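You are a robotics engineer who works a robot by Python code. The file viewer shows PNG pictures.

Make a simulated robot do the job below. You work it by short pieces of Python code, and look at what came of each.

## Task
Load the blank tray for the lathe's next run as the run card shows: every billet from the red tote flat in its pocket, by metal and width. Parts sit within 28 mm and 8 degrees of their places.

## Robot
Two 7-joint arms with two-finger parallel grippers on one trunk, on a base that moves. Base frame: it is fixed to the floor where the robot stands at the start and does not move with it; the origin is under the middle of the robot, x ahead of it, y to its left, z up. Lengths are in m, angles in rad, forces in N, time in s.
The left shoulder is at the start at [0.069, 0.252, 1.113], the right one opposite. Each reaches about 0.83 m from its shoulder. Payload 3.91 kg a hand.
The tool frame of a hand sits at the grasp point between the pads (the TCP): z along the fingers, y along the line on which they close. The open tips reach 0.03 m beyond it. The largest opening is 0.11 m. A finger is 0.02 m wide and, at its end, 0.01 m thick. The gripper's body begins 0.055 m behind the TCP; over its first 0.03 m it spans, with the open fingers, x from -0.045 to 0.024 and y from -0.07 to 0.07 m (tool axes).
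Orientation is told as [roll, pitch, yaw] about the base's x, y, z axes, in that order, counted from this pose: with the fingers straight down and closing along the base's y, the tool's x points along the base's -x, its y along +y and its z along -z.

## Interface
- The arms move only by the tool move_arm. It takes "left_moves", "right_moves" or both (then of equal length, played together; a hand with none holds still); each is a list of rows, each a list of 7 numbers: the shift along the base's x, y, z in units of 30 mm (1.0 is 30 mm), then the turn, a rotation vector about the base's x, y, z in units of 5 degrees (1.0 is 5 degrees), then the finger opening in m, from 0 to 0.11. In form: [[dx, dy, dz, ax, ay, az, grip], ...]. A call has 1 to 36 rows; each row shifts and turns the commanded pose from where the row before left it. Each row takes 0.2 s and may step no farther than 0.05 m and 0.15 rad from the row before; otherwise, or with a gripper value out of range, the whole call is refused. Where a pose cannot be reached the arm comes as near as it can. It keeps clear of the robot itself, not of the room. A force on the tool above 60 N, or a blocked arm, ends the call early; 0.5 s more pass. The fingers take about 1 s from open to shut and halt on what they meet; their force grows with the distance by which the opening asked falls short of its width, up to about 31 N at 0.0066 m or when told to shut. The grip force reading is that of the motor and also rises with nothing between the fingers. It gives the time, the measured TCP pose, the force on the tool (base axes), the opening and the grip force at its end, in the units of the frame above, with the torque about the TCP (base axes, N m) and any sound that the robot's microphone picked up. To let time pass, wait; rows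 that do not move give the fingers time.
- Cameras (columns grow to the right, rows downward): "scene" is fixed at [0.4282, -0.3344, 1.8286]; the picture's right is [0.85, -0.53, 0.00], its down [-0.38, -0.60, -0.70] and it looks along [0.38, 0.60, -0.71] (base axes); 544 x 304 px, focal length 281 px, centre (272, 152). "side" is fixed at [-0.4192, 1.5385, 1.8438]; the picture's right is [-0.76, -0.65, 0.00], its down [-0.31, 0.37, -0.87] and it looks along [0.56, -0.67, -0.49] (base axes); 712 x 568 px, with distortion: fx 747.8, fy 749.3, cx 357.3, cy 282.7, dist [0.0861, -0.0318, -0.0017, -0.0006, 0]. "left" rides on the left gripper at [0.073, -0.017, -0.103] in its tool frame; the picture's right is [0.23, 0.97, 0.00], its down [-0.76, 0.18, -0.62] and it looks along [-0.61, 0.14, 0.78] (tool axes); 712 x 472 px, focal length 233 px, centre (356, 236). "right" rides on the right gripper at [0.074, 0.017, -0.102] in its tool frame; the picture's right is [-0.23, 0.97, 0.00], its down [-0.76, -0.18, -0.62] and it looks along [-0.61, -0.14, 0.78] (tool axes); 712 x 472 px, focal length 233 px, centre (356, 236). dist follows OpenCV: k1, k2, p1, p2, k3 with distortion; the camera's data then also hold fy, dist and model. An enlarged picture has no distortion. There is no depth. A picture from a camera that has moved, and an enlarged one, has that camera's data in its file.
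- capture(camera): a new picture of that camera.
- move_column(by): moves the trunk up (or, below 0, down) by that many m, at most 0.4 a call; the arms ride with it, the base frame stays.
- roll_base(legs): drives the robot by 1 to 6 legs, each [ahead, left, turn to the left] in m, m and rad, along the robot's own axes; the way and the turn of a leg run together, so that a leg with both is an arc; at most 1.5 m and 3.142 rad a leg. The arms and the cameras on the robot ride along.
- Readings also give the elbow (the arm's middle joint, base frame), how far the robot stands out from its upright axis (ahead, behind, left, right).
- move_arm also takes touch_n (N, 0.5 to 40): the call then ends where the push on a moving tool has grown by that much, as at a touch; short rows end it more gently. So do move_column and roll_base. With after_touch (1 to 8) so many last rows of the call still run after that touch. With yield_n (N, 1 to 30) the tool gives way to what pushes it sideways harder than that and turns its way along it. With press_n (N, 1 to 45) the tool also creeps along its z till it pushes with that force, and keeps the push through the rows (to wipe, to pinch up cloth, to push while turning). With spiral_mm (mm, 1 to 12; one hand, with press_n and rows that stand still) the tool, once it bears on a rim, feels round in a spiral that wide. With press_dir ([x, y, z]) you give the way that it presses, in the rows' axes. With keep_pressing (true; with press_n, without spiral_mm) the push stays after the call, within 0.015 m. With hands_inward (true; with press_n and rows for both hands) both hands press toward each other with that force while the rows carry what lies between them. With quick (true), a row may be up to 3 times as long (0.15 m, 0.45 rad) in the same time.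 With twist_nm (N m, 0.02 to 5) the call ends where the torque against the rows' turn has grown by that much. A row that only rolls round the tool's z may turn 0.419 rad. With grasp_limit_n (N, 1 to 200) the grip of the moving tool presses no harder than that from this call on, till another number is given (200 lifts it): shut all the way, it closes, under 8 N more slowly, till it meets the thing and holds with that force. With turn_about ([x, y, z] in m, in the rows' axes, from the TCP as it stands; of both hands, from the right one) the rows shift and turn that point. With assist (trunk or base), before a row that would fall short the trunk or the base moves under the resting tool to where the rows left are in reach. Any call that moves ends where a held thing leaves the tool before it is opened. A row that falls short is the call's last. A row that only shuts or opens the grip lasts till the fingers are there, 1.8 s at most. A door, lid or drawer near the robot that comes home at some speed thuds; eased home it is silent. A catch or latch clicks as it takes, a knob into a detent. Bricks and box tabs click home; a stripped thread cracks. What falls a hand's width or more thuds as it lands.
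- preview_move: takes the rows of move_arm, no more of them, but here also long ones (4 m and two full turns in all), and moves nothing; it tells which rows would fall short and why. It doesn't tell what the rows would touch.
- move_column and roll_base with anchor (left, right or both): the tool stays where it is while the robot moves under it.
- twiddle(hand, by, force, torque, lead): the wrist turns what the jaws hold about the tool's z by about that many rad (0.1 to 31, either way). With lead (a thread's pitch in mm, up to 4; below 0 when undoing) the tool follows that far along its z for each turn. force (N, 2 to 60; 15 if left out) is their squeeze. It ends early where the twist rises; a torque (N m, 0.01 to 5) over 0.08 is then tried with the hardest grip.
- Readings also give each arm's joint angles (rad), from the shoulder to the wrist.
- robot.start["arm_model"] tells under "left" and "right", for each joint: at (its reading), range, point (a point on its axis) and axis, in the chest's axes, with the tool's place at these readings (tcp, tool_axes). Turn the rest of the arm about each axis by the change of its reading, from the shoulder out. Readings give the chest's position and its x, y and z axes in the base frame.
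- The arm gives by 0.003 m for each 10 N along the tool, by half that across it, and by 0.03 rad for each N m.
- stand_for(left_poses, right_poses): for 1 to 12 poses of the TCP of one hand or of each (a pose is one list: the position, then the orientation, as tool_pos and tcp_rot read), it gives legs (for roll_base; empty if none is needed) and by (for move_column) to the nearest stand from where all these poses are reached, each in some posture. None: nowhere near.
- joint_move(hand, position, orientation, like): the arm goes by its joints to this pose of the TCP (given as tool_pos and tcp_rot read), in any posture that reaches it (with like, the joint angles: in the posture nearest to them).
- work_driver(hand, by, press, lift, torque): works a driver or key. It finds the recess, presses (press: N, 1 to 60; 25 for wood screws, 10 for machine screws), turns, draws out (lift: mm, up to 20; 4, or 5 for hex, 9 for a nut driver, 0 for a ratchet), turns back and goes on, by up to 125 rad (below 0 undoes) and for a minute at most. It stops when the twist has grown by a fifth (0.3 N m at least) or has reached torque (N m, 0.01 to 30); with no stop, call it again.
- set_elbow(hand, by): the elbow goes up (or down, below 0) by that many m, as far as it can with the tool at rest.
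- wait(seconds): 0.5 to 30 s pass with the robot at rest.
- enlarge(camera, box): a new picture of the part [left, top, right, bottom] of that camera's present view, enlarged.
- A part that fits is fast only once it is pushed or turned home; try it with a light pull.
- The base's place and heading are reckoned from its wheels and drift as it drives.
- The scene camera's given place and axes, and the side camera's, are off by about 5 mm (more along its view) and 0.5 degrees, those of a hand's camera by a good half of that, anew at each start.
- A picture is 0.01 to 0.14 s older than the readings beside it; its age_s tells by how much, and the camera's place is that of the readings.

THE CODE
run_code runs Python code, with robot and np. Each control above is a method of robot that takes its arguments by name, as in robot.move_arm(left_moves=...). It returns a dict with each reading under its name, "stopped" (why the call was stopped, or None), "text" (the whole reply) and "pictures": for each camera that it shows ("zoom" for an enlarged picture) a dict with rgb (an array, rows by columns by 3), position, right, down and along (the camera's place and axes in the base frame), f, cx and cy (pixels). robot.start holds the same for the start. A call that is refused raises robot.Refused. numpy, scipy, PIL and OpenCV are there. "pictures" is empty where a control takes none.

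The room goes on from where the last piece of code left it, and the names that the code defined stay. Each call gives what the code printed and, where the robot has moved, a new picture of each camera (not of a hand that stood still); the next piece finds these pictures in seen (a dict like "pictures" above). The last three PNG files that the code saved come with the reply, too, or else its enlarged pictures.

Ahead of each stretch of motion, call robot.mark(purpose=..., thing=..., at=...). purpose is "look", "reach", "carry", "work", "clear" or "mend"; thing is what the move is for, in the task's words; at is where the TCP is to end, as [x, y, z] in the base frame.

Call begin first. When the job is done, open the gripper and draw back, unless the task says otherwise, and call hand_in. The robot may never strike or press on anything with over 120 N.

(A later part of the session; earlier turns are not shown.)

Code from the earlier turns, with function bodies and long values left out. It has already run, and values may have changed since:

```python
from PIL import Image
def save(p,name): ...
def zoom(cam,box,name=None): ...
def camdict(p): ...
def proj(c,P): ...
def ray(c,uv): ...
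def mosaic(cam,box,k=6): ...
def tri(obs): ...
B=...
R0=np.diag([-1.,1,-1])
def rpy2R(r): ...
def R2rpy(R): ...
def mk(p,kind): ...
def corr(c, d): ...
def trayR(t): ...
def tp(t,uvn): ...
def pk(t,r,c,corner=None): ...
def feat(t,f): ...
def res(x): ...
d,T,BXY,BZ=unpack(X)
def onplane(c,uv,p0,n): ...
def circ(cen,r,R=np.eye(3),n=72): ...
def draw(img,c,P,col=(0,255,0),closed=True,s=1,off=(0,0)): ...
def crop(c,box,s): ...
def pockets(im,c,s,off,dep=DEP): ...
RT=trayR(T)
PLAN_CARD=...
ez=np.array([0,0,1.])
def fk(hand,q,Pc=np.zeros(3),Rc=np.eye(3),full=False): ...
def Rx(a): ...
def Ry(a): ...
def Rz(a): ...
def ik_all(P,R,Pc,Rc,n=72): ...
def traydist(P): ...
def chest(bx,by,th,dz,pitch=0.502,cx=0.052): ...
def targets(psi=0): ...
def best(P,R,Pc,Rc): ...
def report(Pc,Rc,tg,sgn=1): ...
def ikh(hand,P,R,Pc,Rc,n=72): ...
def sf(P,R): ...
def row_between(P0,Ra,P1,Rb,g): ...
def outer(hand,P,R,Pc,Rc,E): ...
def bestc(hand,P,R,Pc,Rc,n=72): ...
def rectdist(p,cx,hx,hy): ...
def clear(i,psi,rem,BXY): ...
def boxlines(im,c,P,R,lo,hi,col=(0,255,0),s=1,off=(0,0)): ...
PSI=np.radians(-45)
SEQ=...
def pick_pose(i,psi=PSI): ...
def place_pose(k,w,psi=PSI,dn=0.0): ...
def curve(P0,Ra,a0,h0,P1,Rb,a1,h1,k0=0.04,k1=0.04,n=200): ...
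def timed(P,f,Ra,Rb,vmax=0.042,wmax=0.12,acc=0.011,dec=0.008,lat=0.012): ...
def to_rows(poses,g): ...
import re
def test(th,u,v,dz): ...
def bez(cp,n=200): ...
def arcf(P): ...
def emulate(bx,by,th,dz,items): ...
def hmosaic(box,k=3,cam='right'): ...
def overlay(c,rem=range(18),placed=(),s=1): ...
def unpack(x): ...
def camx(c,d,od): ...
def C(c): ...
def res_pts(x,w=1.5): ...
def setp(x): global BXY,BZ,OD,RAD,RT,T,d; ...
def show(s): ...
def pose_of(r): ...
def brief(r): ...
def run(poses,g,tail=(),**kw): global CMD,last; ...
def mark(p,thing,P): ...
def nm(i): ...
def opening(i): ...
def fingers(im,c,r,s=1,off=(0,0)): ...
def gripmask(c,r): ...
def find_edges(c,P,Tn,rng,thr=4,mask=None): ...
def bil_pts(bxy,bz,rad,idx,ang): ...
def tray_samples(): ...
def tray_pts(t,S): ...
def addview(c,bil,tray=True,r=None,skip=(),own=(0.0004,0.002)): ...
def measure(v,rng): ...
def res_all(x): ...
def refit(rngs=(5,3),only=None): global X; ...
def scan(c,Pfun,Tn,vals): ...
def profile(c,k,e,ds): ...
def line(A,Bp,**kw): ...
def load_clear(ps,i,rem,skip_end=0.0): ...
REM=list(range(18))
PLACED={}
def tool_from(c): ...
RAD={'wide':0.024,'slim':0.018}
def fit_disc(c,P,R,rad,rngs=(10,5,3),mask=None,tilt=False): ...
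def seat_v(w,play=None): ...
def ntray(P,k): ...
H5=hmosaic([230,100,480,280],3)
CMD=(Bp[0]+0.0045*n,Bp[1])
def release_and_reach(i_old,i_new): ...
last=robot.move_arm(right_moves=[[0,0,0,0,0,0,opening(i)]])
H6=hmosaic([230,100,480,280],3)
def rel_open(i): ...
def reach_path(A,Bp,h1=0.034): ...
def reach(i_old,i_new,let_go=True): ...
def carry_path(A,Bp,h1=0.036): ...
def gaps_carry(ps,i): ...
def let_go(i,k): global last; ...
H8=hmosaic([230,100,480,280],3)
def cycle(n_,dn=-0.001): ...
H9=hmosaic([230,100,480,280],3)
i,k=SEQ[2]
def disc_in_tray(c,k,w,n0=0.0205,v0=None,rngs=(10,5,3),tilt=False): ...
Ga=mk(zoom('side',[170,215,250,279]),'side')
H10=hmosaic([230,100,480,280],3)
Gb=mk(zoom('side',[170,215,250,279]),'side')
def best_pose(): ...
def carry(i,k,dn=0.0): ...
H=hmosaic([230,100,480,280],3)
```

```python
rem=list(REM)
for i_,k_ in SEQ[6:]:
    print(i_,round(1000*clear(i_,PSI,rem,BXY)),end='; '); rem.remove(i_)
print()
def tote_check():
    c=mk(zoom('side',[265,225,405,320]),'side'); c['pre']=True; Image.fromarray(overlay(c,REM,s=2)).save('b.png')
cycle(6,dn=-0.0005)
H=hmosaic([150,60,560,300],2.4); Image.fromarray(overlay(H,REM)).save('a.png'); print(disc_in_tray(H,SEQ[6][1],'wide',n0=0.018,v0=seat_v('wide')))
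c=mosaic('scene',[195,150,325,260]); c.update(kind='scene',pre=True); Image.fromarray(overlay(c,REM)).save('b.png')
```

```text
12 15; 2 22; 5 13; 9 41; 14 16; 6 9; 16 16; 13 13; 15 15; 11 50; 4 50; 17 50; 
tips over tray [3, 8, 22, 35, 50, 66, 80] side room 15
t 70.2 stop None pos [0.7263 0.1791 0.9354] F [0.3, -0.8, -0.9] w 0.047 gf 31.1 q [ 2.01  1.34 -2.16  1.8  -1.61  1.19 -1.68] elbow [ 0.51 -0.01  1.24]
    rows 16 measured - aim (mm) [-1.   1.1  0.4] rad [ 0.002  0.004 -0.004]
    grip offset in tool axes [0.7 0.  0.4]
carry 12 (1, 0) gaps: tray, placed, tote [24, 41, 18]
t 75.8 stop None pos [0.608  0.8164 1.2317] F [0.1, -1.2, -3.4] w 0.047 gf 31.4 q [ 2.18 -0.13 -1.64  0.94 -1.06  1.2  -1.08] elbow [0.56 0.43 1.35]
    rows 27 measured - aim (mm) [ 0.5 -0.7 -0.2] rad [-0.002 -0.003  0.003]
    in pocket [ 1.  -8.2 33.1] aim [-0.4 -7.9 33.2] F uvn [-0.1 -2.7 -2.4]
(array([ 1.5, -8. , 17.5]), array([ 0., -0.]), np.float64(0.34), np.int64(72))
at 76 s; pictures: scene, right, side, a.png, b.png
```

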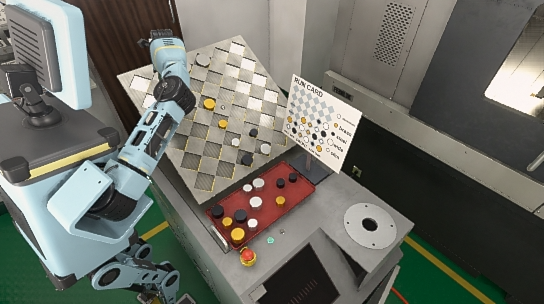

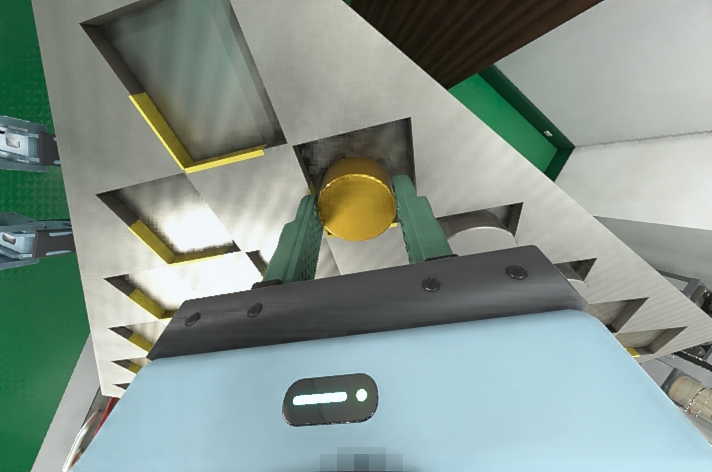

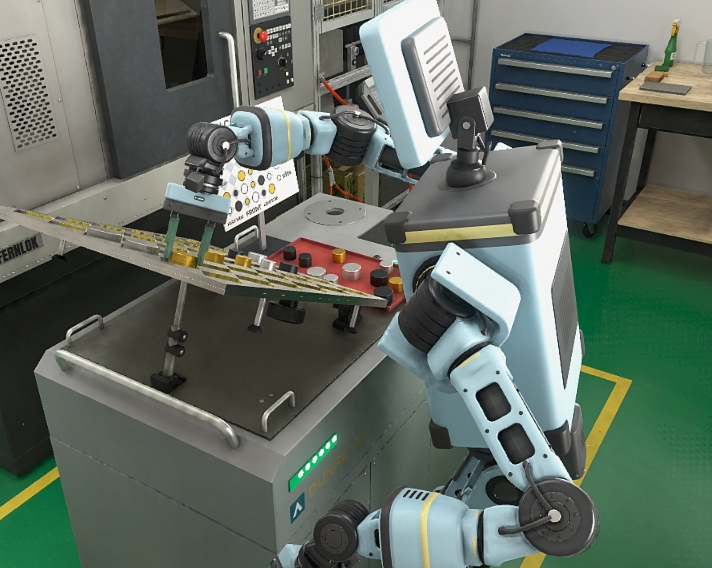

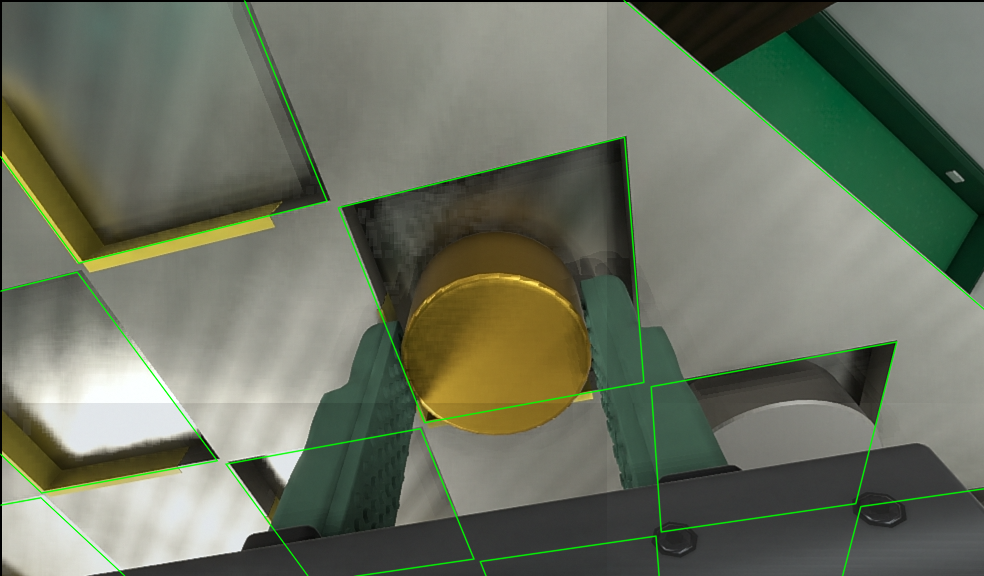

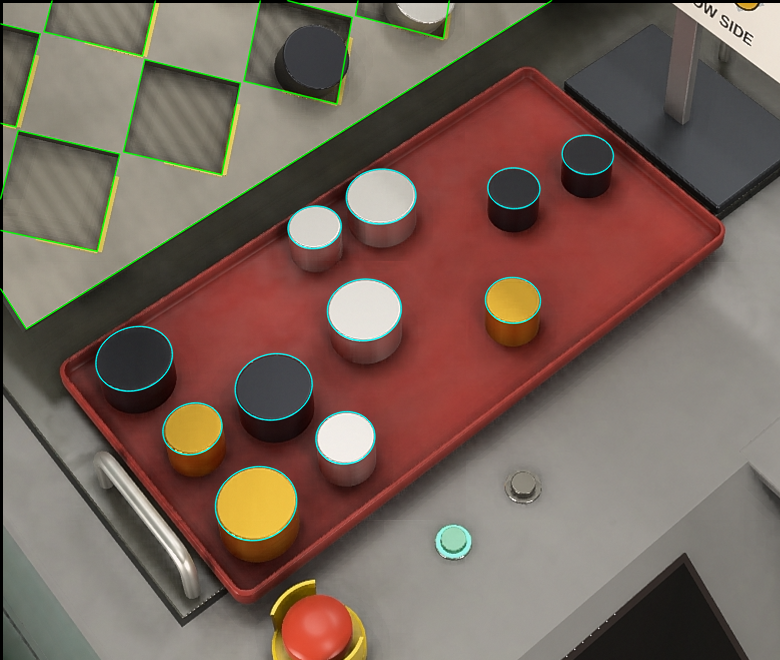

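```python
for n_ in (7,8,9):
    cycle(n_,dn=-0.0005)
H=hmosaic([150,0,712,300],2.0); Image.fromarray(overlay(H,REM)).save('a.png')
```

```text
tips over tray [3, 9, 24, 36, 48, 60, 70, 77, 83, 87, 91, 93, 95, 96, 96, 95, 93, 89, 83] side room 22
t 82.4 stop None pos [0.9132 0.2727 0.9357] F [0.2, -0.7, 0.3] w 0.0354 gf 30.9 q [ 1.73  0.65 -1.92  0.7  -1.3   1.28 -2.11] elbow [0.63 0.18 1.21]
    rows 26 measured - aim (mm) [ 1.6 -0.6  0.7] rad [ 0.002 -0.    -0.001]
    grip offset in tool axes [-1.6  0.  -0.1]
carry 2 (1, 1) gaps: tray, placed, tote [25, 40, 24]
t 87.5 stop None pos [0.623  0.7241 1.1793] F [0.3, -0.5, -2.2] w 0.0354 gf 30.7 q [ 2.15  0.21 -1.73  1.44 -1.13  1.04 -0.96] elbow [0.61 0.32 1.34]
    rows 24 measured - aim (mm) [-0.3  0.4 -0.1] rad [-0.     0.    -0.001]
    in pocket [  1.5 -18.   32.8] aim [  0.8 -17.6  33.6] F uvn [ 0.2 -1.5 -1.7]
tips over tray [4, 9, 23, 35, 45, 54, 61, 65, 67, 68, 67, 65, 62, 57, 50, 40, 27] side room 13
t 93.5 stop None pos [0.7693 0.316  0.9351] F [0.2, -0.4, -0.9] w 0.0471 gf 30.4 q [ 1.95  0.93 -2.12  1.62 -1.5   1.14 -1.49] elbow [0.6  0.1  1.25]
    rows 22 measured - aim (mm) [ 0.3 -1.6  0.1] rad [-0.002  0.001 -0.002]
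    grip offset in tool axes [-1.5  0.   0.3]
carry 5 (1, 2) gaps: tray, placed, tote [25, 19, 10]
t 97.6 stop None pos [0.6376 0.646  1.1339] F [0.2, -0.3, -1.7] w 0.0471 gf 30.6 q [ 2.12  0.44 -1.78  1.7  -1.21  0.96 -0.96] elbow [0.62 0.25 1.33]
    rows 19 measured - aim (mm) [ 2.2 -0.1 -1.4] rad [ 0.001  0.003 -0.004]
    in pocket [  3.4 -10.2  32.4] aim [ 0.7 -9.  33.3] F uvn [ 0.2 -1.1 -1.3]
tips over tray [3, 9, 24, 36, 49, 62, 74, 83, 90, 96, 101, 104, 106, 106] side room 41
t 103.4 stop None pos [0.8007 0.1989 0.9335] F [0.5, 0.3, -0.4] w 0.0351 gf 31.1 q [ 1.9   1.12 -2.08  1.47 -1.47  1.17 -1.82] elbow [0.56 0.04 1.24]
    rows 22 measured - aim (mm) [ 1.3  1.5 -1.5] rad [0.002 0.005 0.001]
    grip offset in tool axes [-0.4  0.   1.7]
carry 9 (1, 3) gaps: tray, placed, tote [27, 49, 46]
t 107.8 stop None pos [0.6497 0.5553 1.0831] F [0.1, -0.4, -3.0] w 0.0351 gf 30.9 q [ 2.07  0.71 -1.86  1.9  -1.29  0.9  -1.04] elbow [0.62 0.16 1.3 ]
    rows 20 measured - aim (mm) [0.6 0.7 0.6] rad [-0.002 -0.001 -0.001]
    in pocket [  0.4 -16.2  32.2] aim [  0.2 -17.   32.3] F uvn [ 0.  -1.8 -2.4]
at 108 s; pictures: scene, right, side, a.png
```

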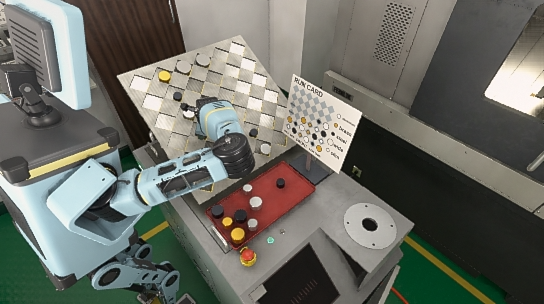

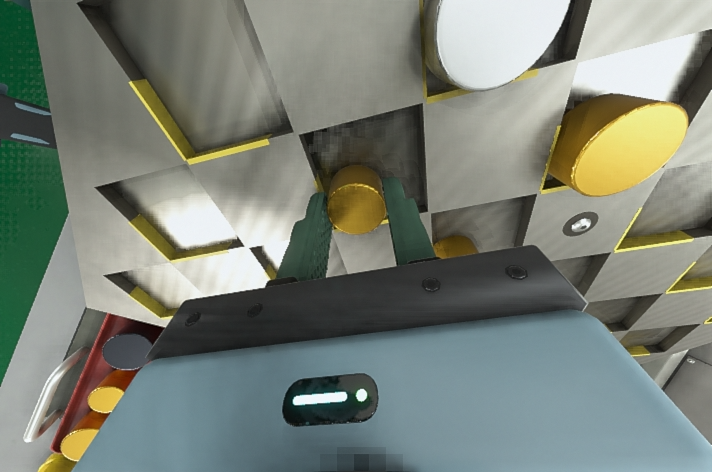

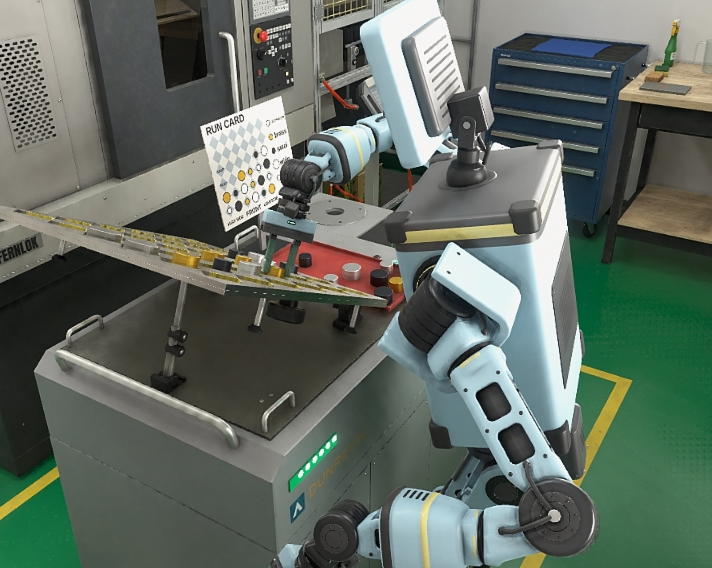

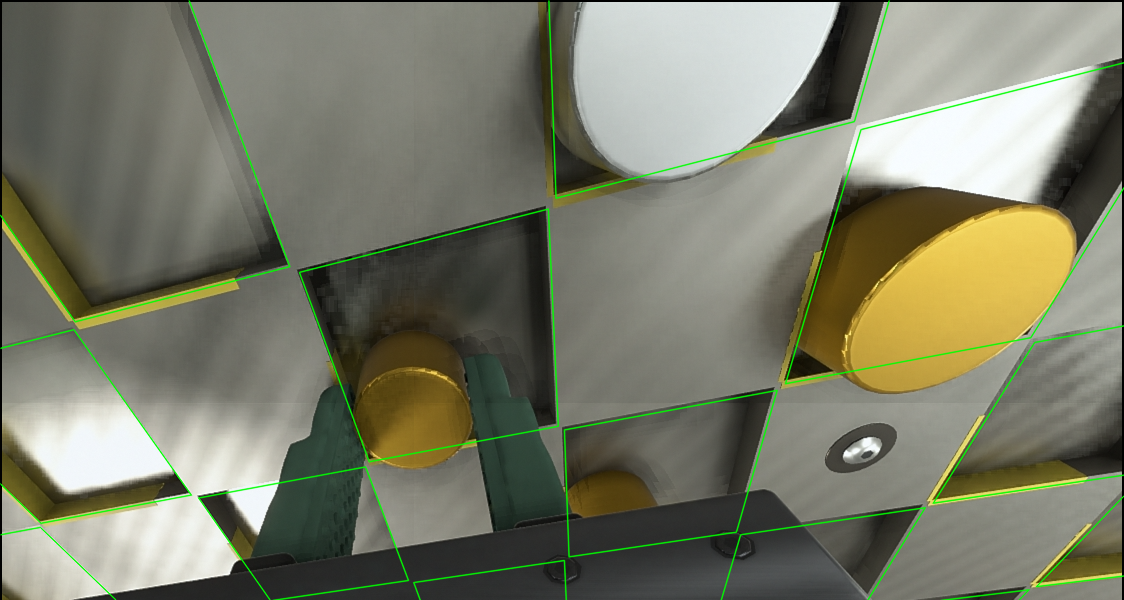

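```python
def chain(items):
    poses=[CMD]; names=[]; n=RT[:,2]
    poses.append((CMD[0]+0.04*n,CMD[1])); names.append('off')
    for i,k in items:
        A=pick_pose(i); Bp=place_pose(k,B[i][1])
        for nm_,(P,R) in (('over%d'%i,(A[0]+0.08*ez,A[1])),('pick%d'%i,A),('up%d'%i,(A[0]+0.08*ez,A[1])),('over%s'%(k,),(Bp[0]+0.05*n,Bp[1])),('put%s'%(k,),Bp),('off%s'%(k,),(Bp[0]+0.05*n,Bp[1]))):
            poses.append((P,R)); names.append(nm_)
    txt=robot.preview_move(right_moves=to_rows(poses,0.06))['text']; m=re.search(r'\(row (\d+):',txt)
    return (names[int(m.group(1))-1]+' '+txt) if m else txt
for a,b in ((10,13),(12,14),(13,16),(14,18)): print(a,b,chain(SEQ[a:b])[:300])
for n_ in (10,11):
    cycle(n_,dn=-0.0005)
```

```text
10 13 every row is in reach
12 14 every row is in reach
13 16 every row is in reach
14 18 every row is in reach
tips over tray [2, 7, 21, 33, 45, 57, 66, 73, 78, 80, 81] side room 16
t 113.0 stop None pos [0.6361 0.2229 0.9359] F [0.8, -0.5, -0.7] w 0.0469 gf 30.9 q [ 1.97  1.42 -2.13  2.16 -1.77  1.24 -1.37] elbow [ 0.49 -0.03  1.23]
    rows 19 measured - aim (mm) [-0.4  1.3  0.9] rad [-0.004  0.005 -0.001]
    grip offset in tool axes [ 0.   0.  -0.9]
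carry 14 (1, 4) gaps: tray, placed, tote [26, 42, 14]
t 116.6 stop None pos [0.6627 0.4772 1.0414] F [0.8, -0.8, -0.4] w 0.0469 gf 31.1 q [ 2.    0.93 -1.91  1.98 -1.33  0.89 -1.19] elbow [0.6  0.09 1.27]
    rows 16 measured - aim (mm) [1.5 1.  1.2] rad [-0.005  0.003 -0.002]
    in pocket [ 1.7 -6.7 34. ] aim [-0.  -8.3 34.1] F uvn [ 0.7 -1.   0.1]
tips over tray [4, 9, 23, 35, 44, 50, 50, 45, 36, 23] side room 9
t 121.0 stop None pos [0.7173 0.3179 0.9351] F [0.4, -0.8, 0.2] w 0.035 gf 30.9 q [ 1.96  1.01 -2.12  1.84 -1.61  1.15 -1.32] elbow [0.58 0.07 1.25]
    rows 15 measured - aim (mm) [-0.1 -0.2  0.1] rad [-0.002 -0.004 -0.003]
    grip offset in tool axes [-0.2  0.  -0. ]
carry 6 (1, 5) gaps: tray, placed, tote [24, 49, 34]
t 123.8 stop None pos [0.6793 0.3823 0.987 ] F [0.0, 1.2, 0.0] w 0.035 gf 31.1 q [ 1.93  1.17 -1.98  1.99 -1.31  0.87 -1.48] elbow [0.55 0.03 1.24]
    rows 12 measured - aim (mm) [ 3.5 -1.7 -0.4] rad [ 0.001  0.001 -0.004]
    in pocket [  3.1 -18.5  33.6] aim [  0.1 -16.9  33.5] F uvn [ 0.2  1.  -0.6]
at 124 s; pictures: scene, right, side
```

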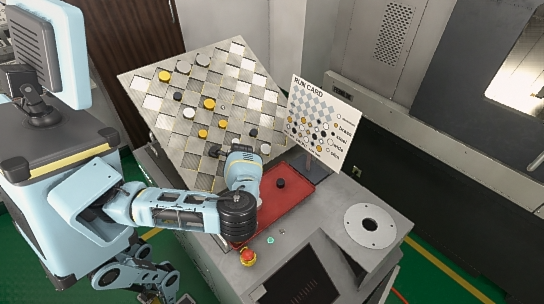

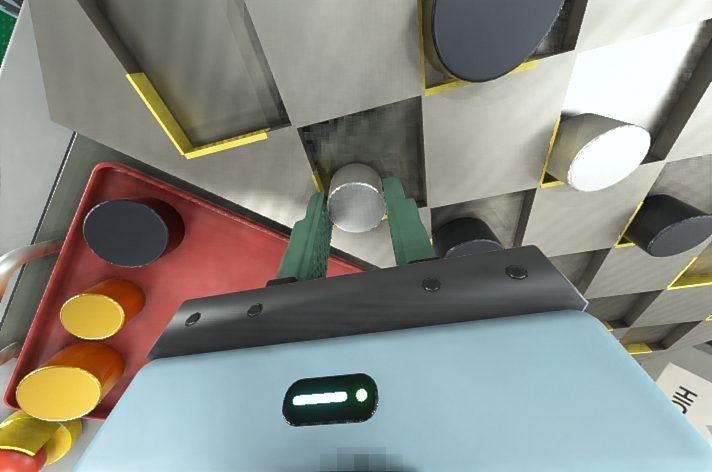

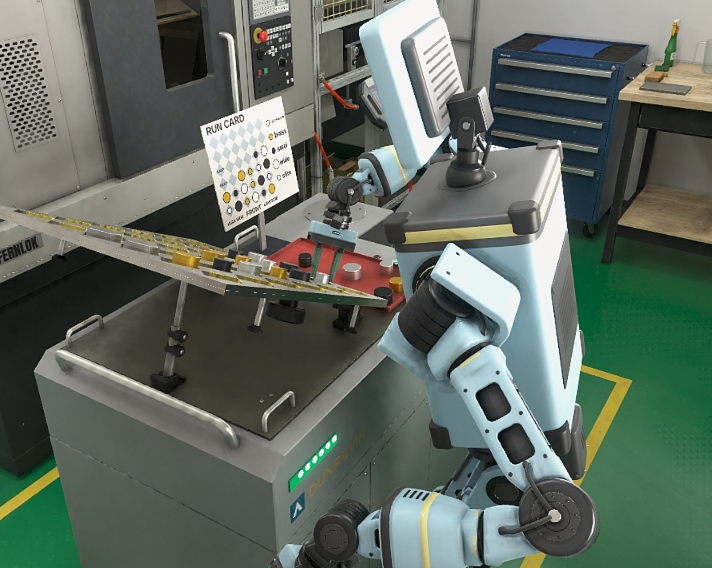

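```python
PLAY=0.005
for n_ in (12,13):
    cycle(n_,dn=-0.0005)
H=hmosaic([150,0,712,300],2.0); Image.fromarray(overlay(H,REM)).save('a.png')
c=mosaic('scene',[195,150,325,260]); c.update(kind='scene',pre=True); Image.fromarray(overlay(c,REM)).save('b.png')
```

```text
tips over tray [4, 9, 24, 38, 54, 71] side room 16
t 127.7 stop None pos [0.6599 0.1665 0.9357] F [0.2, 0.5, 0.8] w 0.0347 gf 30.7 q [ 1.88  1.53 -2.02  2.06 -1.74  1.25 -1.59] elbow [ 0.46 -0.05  1.23]
    rows 15 measured - aim (mm) [2.8 0.1 0.7] rad [ 0.002 -0.002 -0.002]
    grip offset in tool axes [-2.2  0.  -1. ]
carry 16 (0, 0) gaps: tray, placed, tote [30, 55, 25]
t 133.6 stop None pos [0.5143 0.7949 1.2298] F [-0.2, -0.1, -0.8] w 0.0347 gf 31.1 q [ 2.25 -0.04 -1.62  1.37 -1.14  1.09 -0.73] elbow [0.57 0.4  1.38]
    rows 27 measured - aim (mm) [1.6 0.7 1.1] rad [-0.007  0.001  0.001]
    in pocket [  3.6 -15.5  35. ] aim [  1.1 -16.4  34.2] F uvn [-0.2 -0.4 -0.7]
tips over tray [4, 9, 24, 36, 47, 56, 64, 68, 71, 73, 73, 73, 71, 69, 65, 59, 51, 41, 28] side room 13
t 139.8 stop None pos [0.5729 0.2847 0.9373] F [-0.1, -0.1, -0.6] w 0.0472 gf 31.1 q [ 1.99  1.28 -2.2   2.38 -1.87  1.23 -1.  ] elbow [0.53 0.   1.24]
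    rows 24 measured - aim (mm) [ 2.3 -1.8  2.3] rad [-0.003 -0.     0.002]
    grip offset in tool axes [-2.8  0.  -1.5]
carry 13 (0, 1) gaps: tray, placed, tote [30, 42, 24]
t 144.5 stop None pos [0.5258 0.7168 1.1866] F [-0.8, 0.0, -2.8] w 0.0472 gf 31.3 q [ 2.2   0.2  -1.66  1.73 -1.27  1.01 -0.62] elbow [0.6  0.33 1.36]
    rows 22 measured - aim (mm) [0.5 0.8 1.7] rad [-0.009  0.    -0.004]
    in pocket [ 2.7 -6.6 36.1] aim [ 1.4 -8.3 34.6] F uvn [-0.8 -1.3 -2.5]
at 144 s; pictures: scene, right, side, a.png, b.png
```

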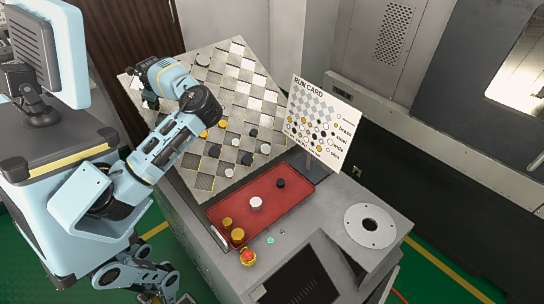

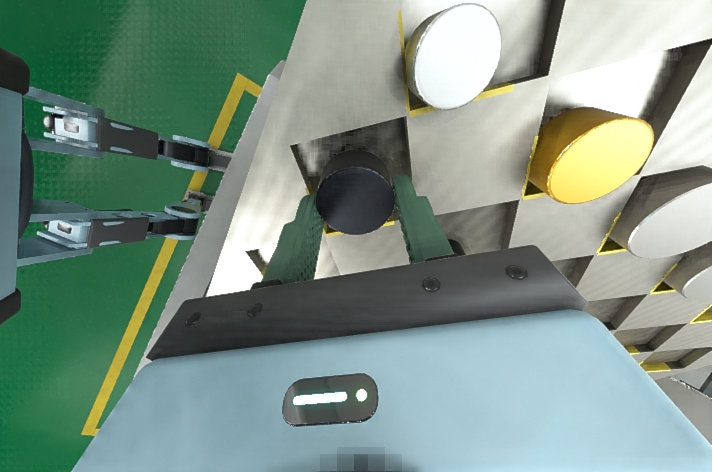

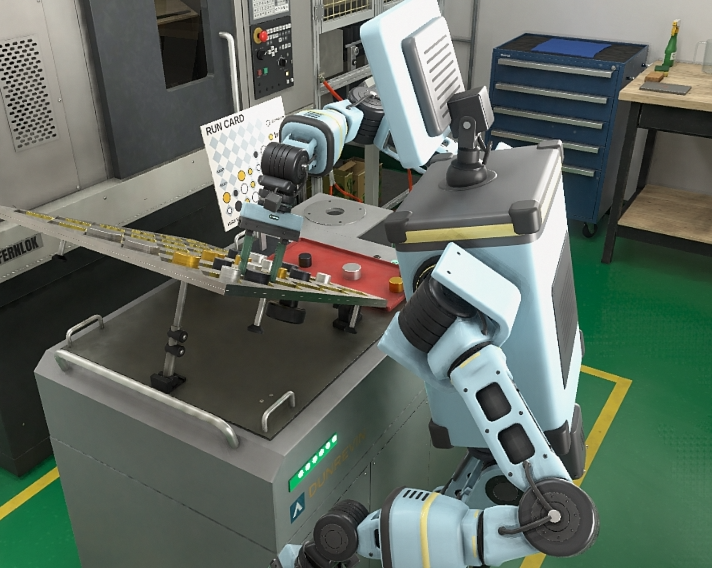

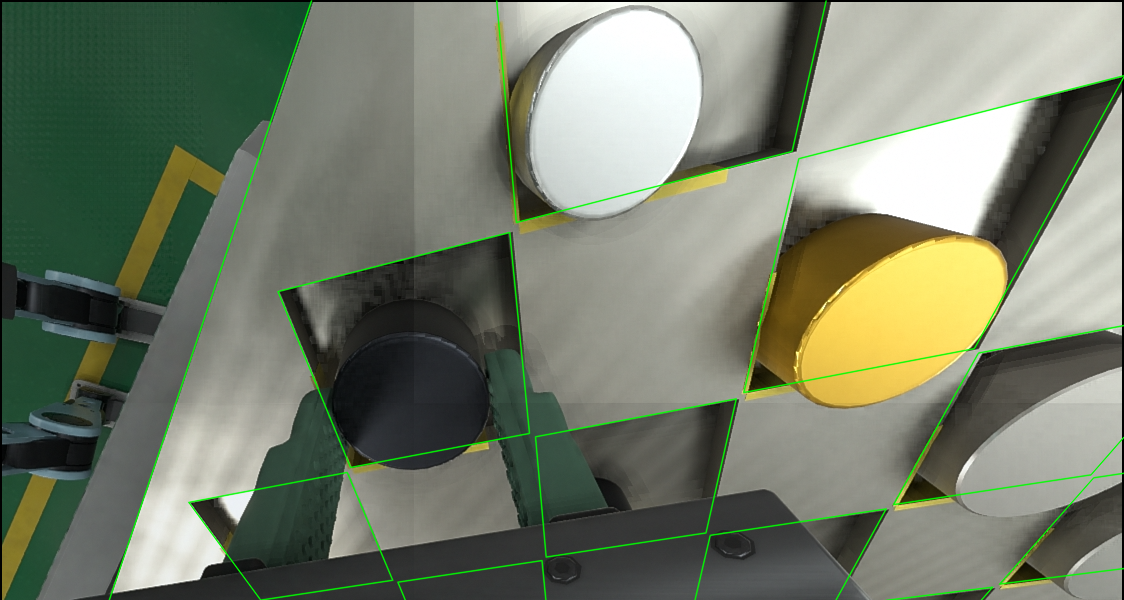

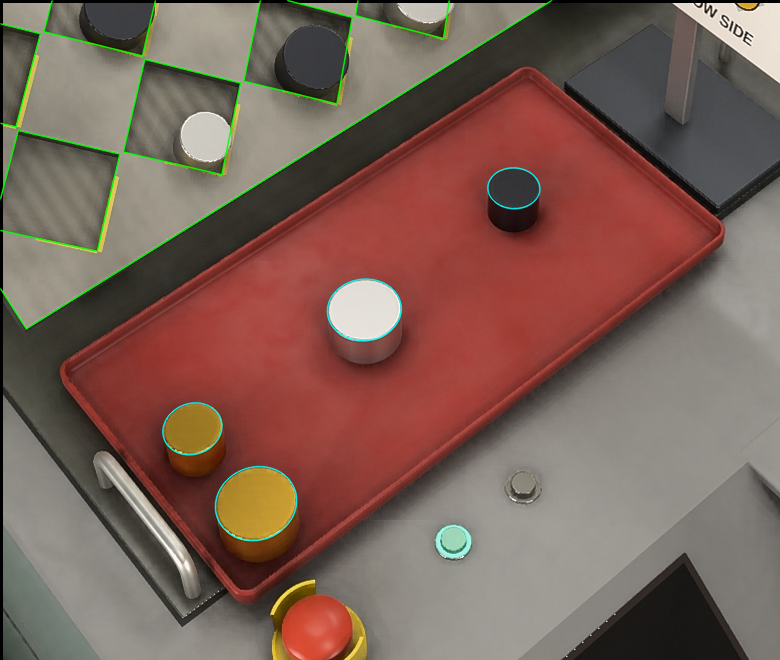

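```python
CMD=(CMD[0]+np.array([0.0014,0,0.0008]),CMD[1])
for n_ in (14,15):
    cycle(n_,dn=-0.0005)
```

```text
tips over tray [5, 11, 26, 38, 50, 61, 70, 77, 82, 86, 88, 89, 90, 88, 85, 80] side room 15
t 150.3 stop None pos [0.5816 0.2213 0.9353] F [-0.3, -0.3, 0.1] w 0.0351 gf 31.1 q [ 1.87  1.51 -2.08  2.34 -1.88  1.27 -1.26] elbow [ 0.46 -0.04  1.23]
    rows 23 measured - aim (mm) [1.3 0.1 0.3] rad [-0.003 -0.001  0.001]
    grip offset in tool axes [-1.7  0.  -0.5]
carry 15 (0, 2) gaps: tray, placed, tote [26, 56, 24]
t 154.5 stop None pos [0.5397 0.6225 1.1344] F [-0.7, -1.9, 1.3] w 0.0353 gf 30.9 q [ 2.12  0.49 -1.7   2.04 -1.41  0.97 -0.59] elbow [0.62 0.23 1.32]
    rows 20 measured - aim (mm) [ 0.6 -1.9  2. ] rad [-0.002  0.001  0.002]
    in pocket [  2.2 -16.3  37. ] aim [  0.8 -16.2  33.8] F uvn [-1.  -0.9  2. ]
tips over tray [4, 9, 24, 36, 48, 59, 68, 74, 79, 82, 84, 84, 82, 78] side room 50
t 161.0 stop None pos [0.7131 0.2435 0.9365] F [0.1, -0.2, -0.7] w 0.0471 gf 31.1 q [ 1.92  1.24 -2.03  1.89 -1.66  1.22 -1.48] elbow [0.54 0.01 1.23]
    rows 21 measured - aim (mm) [-0.1  1.4  1.5] rad [-0.002  0.005  0.   ]
    grip offset in tool axes [ 0.8  0.  -1.2]
carry 11 (0, 3) gaps: tray, placed, tote [30, 41, 100]
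t 165.2 stop None pos [0.5503 0.5477 1.0901] F [0.6, -0.7, 0.8] w 0.0471 gf 31.2 q [ 2.05  0.74 -1.76  2.24 -1.52  0.94 -0.64] elbow [0.62 0.15 1.29]
    rows 19 measured - aim (mm) [0.4 0.4 0.7] rad [ 0.001  0.001 -0.001]
    in pocket [ 0.3 -6.1 34.8] aim [-0.4 -6.5 34.3] F uvn [ 0.5 -0.3  1.1]
at 165 s; pictures: scene, right, side
```

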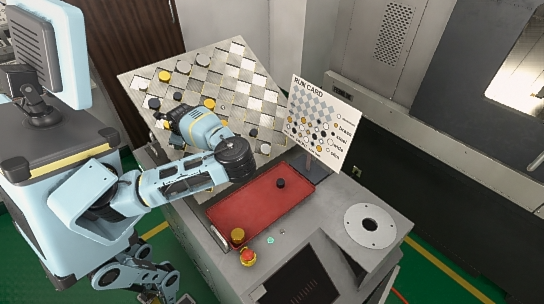

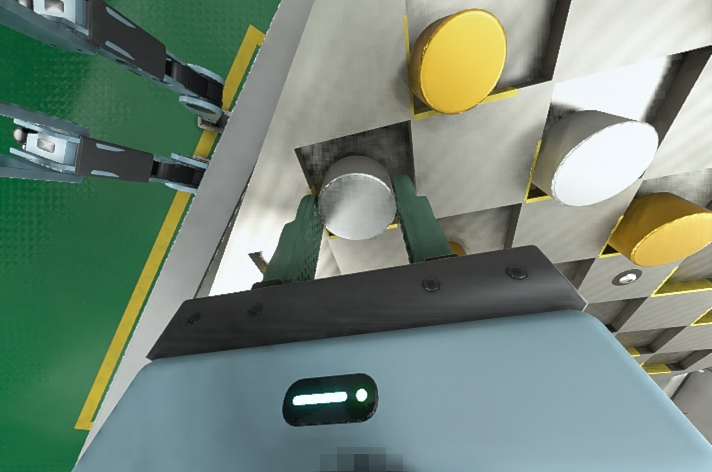

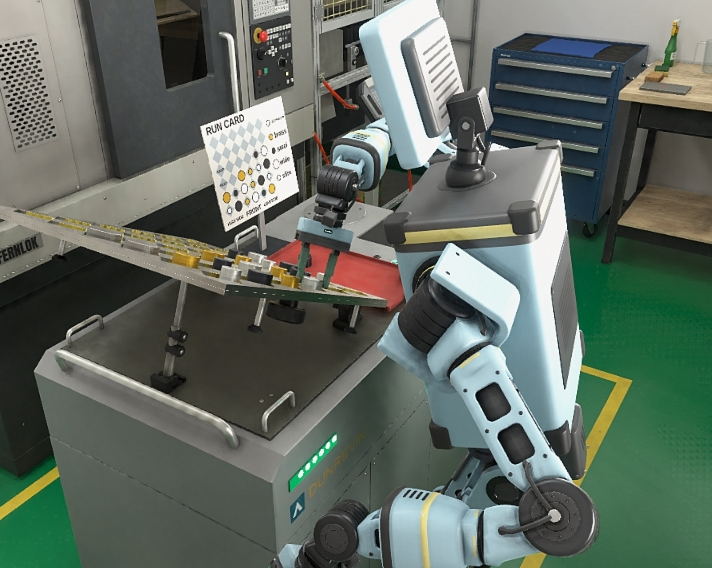

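```python
print(chain(SEQ[16:18])[:300])
for n_ in (16,17):
    cycle(n_,dn=-0.0005)
H=hmosaic([150,0,712,300],2.0); Image.fromarray(overlay(H,REM)).save('a.png')
```

```text
every row is in reach
tips over tray [4, 9, 23, 35, 46, 57, 65, 71, 75, 78, 79, 78, 76] side room 50
t 170.9 stop None pos [0.8507 0.2749 0.9352] F [0.0, 0.2, 0.5] w 0.0354 gf 31.7 q [ 1.8   0.87 -1.94  1.2  -1.43  1.23 -1.83] elbow [0.61 0.11 1.23]
    rows 21 measured - aim (mm) [-0.1 -0.5  0.2] rad [-0.     0.005 -0.002]
    grip offset in tool axes [-1.3  0.   0.6]
carry 4 (0, 4) gaps: tray, placed, tote [28, 31, 193]
t 174.9 stop None pos [0.5654 0.455  1.0359] F [0.1, -2.7, 1.4] w 0.0352 gf 31.1 q [ 1.96  1.06 -1.86  2.35 -1.58  0.9  -0.87] elbow [0.58 0.06 1.25]
    rows 19 measured - aim (mm) [-0.   0.2  0.3] rad [-0.004  0.005  0.002]
    in pocket [  1.1 -14.9  33.6] aim [  0.6 -16.   33.1] F uvn [-0.3 -1.7  2.5]
tips over tray [3, 8, 22, 34, 48, 62, 75, 85, 93] side room 50
t 180.7 stop None pos [0.5908 0.1559 0.9349] F [0.6, -0.1, 0.3] w 0.0473 gf 31.0 q [ 1.79  1.72 -1.93  2.3  -1.84  1.28 -1.53] elbow [ 0.4  -0.07  1.22]
    rows 18 measured - aim (mm) [-0.1 -0.  -0.1] rad [-0.003 -0.     0.004]
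    grip offset in tool axes [-0.4  0.   0.7]
carry 17 (0, 5) gaps: tray, placed, tote [25, 41, 9000]
t 184.0 stop None pos [0.578  0.3767 0.9924] F [0.1, -0.4, -3.9] w 0.0473 gf 30.5 q [ 1.87  1.33 -1.87  2.38 -1.57  0.9  -1.16] elbow [ 0.52 -0.01  1.22]
    rows 15 measured - aim (mm) [ 0.9 -0.7  0.5] rad [-0.004  0.003 -0.   ]
    in pocket [ 1.4 -7.1 33.7] aim [ 0.2 -7.1 33. ] F uvn [ 0.  -2.3 -3.2]
at 184 s; pictures: scene, right, side, a.png
```

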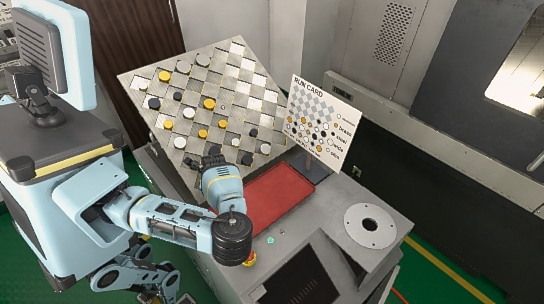

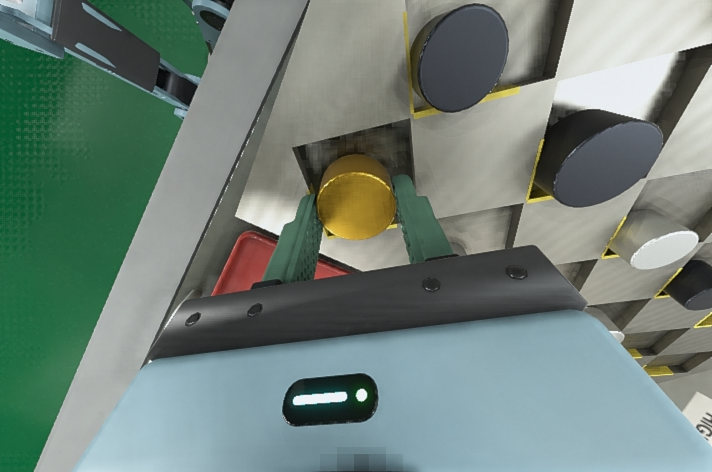

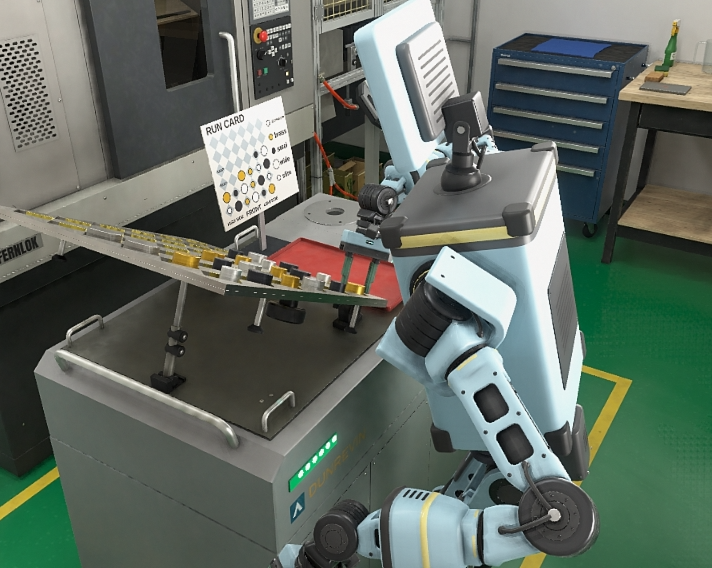

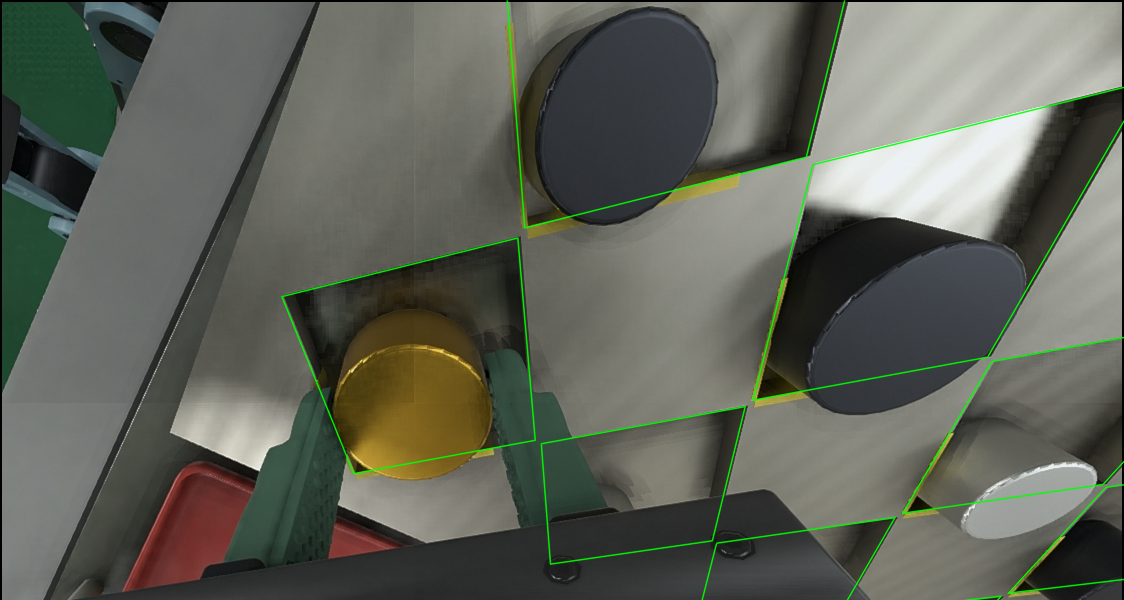

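```python
i,k=SEQ[17]; n=RT[:,2]
End=(np.array([0.62,0.04,1.12]),Rz(T[5]+PSI)@R0)
P,f=curve(CMD[0],CMD[1],n,0.026,End[0],End[1],np.array([0,0.95,-0.3]),0,k0=0.08,k1=0.10)
ps=timed(P,f,CMD[1],End[1]); g=np.clip(np.linspace(0.05,0.13,len(ps)-1),rel_open(i),0.11)
pv=robot.preview_move(right_moves=to_rows(ps,g))['text']; print(pv)
if 'every row' in pv:
    let_go(i,k); mark('clear','blank tray',End[0]); run(ps,g)
    F=mosaic('scene',[110,28,330,260]); F.update(kind='scene',pre=True); Image.fromarray(F['rgb']).save('a.png')
    F2=mosaic('side',[60,215,410,320],k=5); F2.update(kind='side',pre=True); Image.fromarray(F2['rgb']).save('b.png')
```

```text
every row is in reach
t 187.9 stop None pos [0.6191 0.039  1.1211] F [-0.5, 0.2, -0.7] w 0.1098 gf 0.1 q [ 2.    1.88 -1.48  2.04 -1.5   1.85 -1.98] elbow [ 0.35 -0.08  1.22]
    rows 14 measured - aim (mm) [-0.9 -1.   1.1] rad [-0.003  0.004  0.001]
at 188 s; pictures: scene, right, side, a.png, b.png
```

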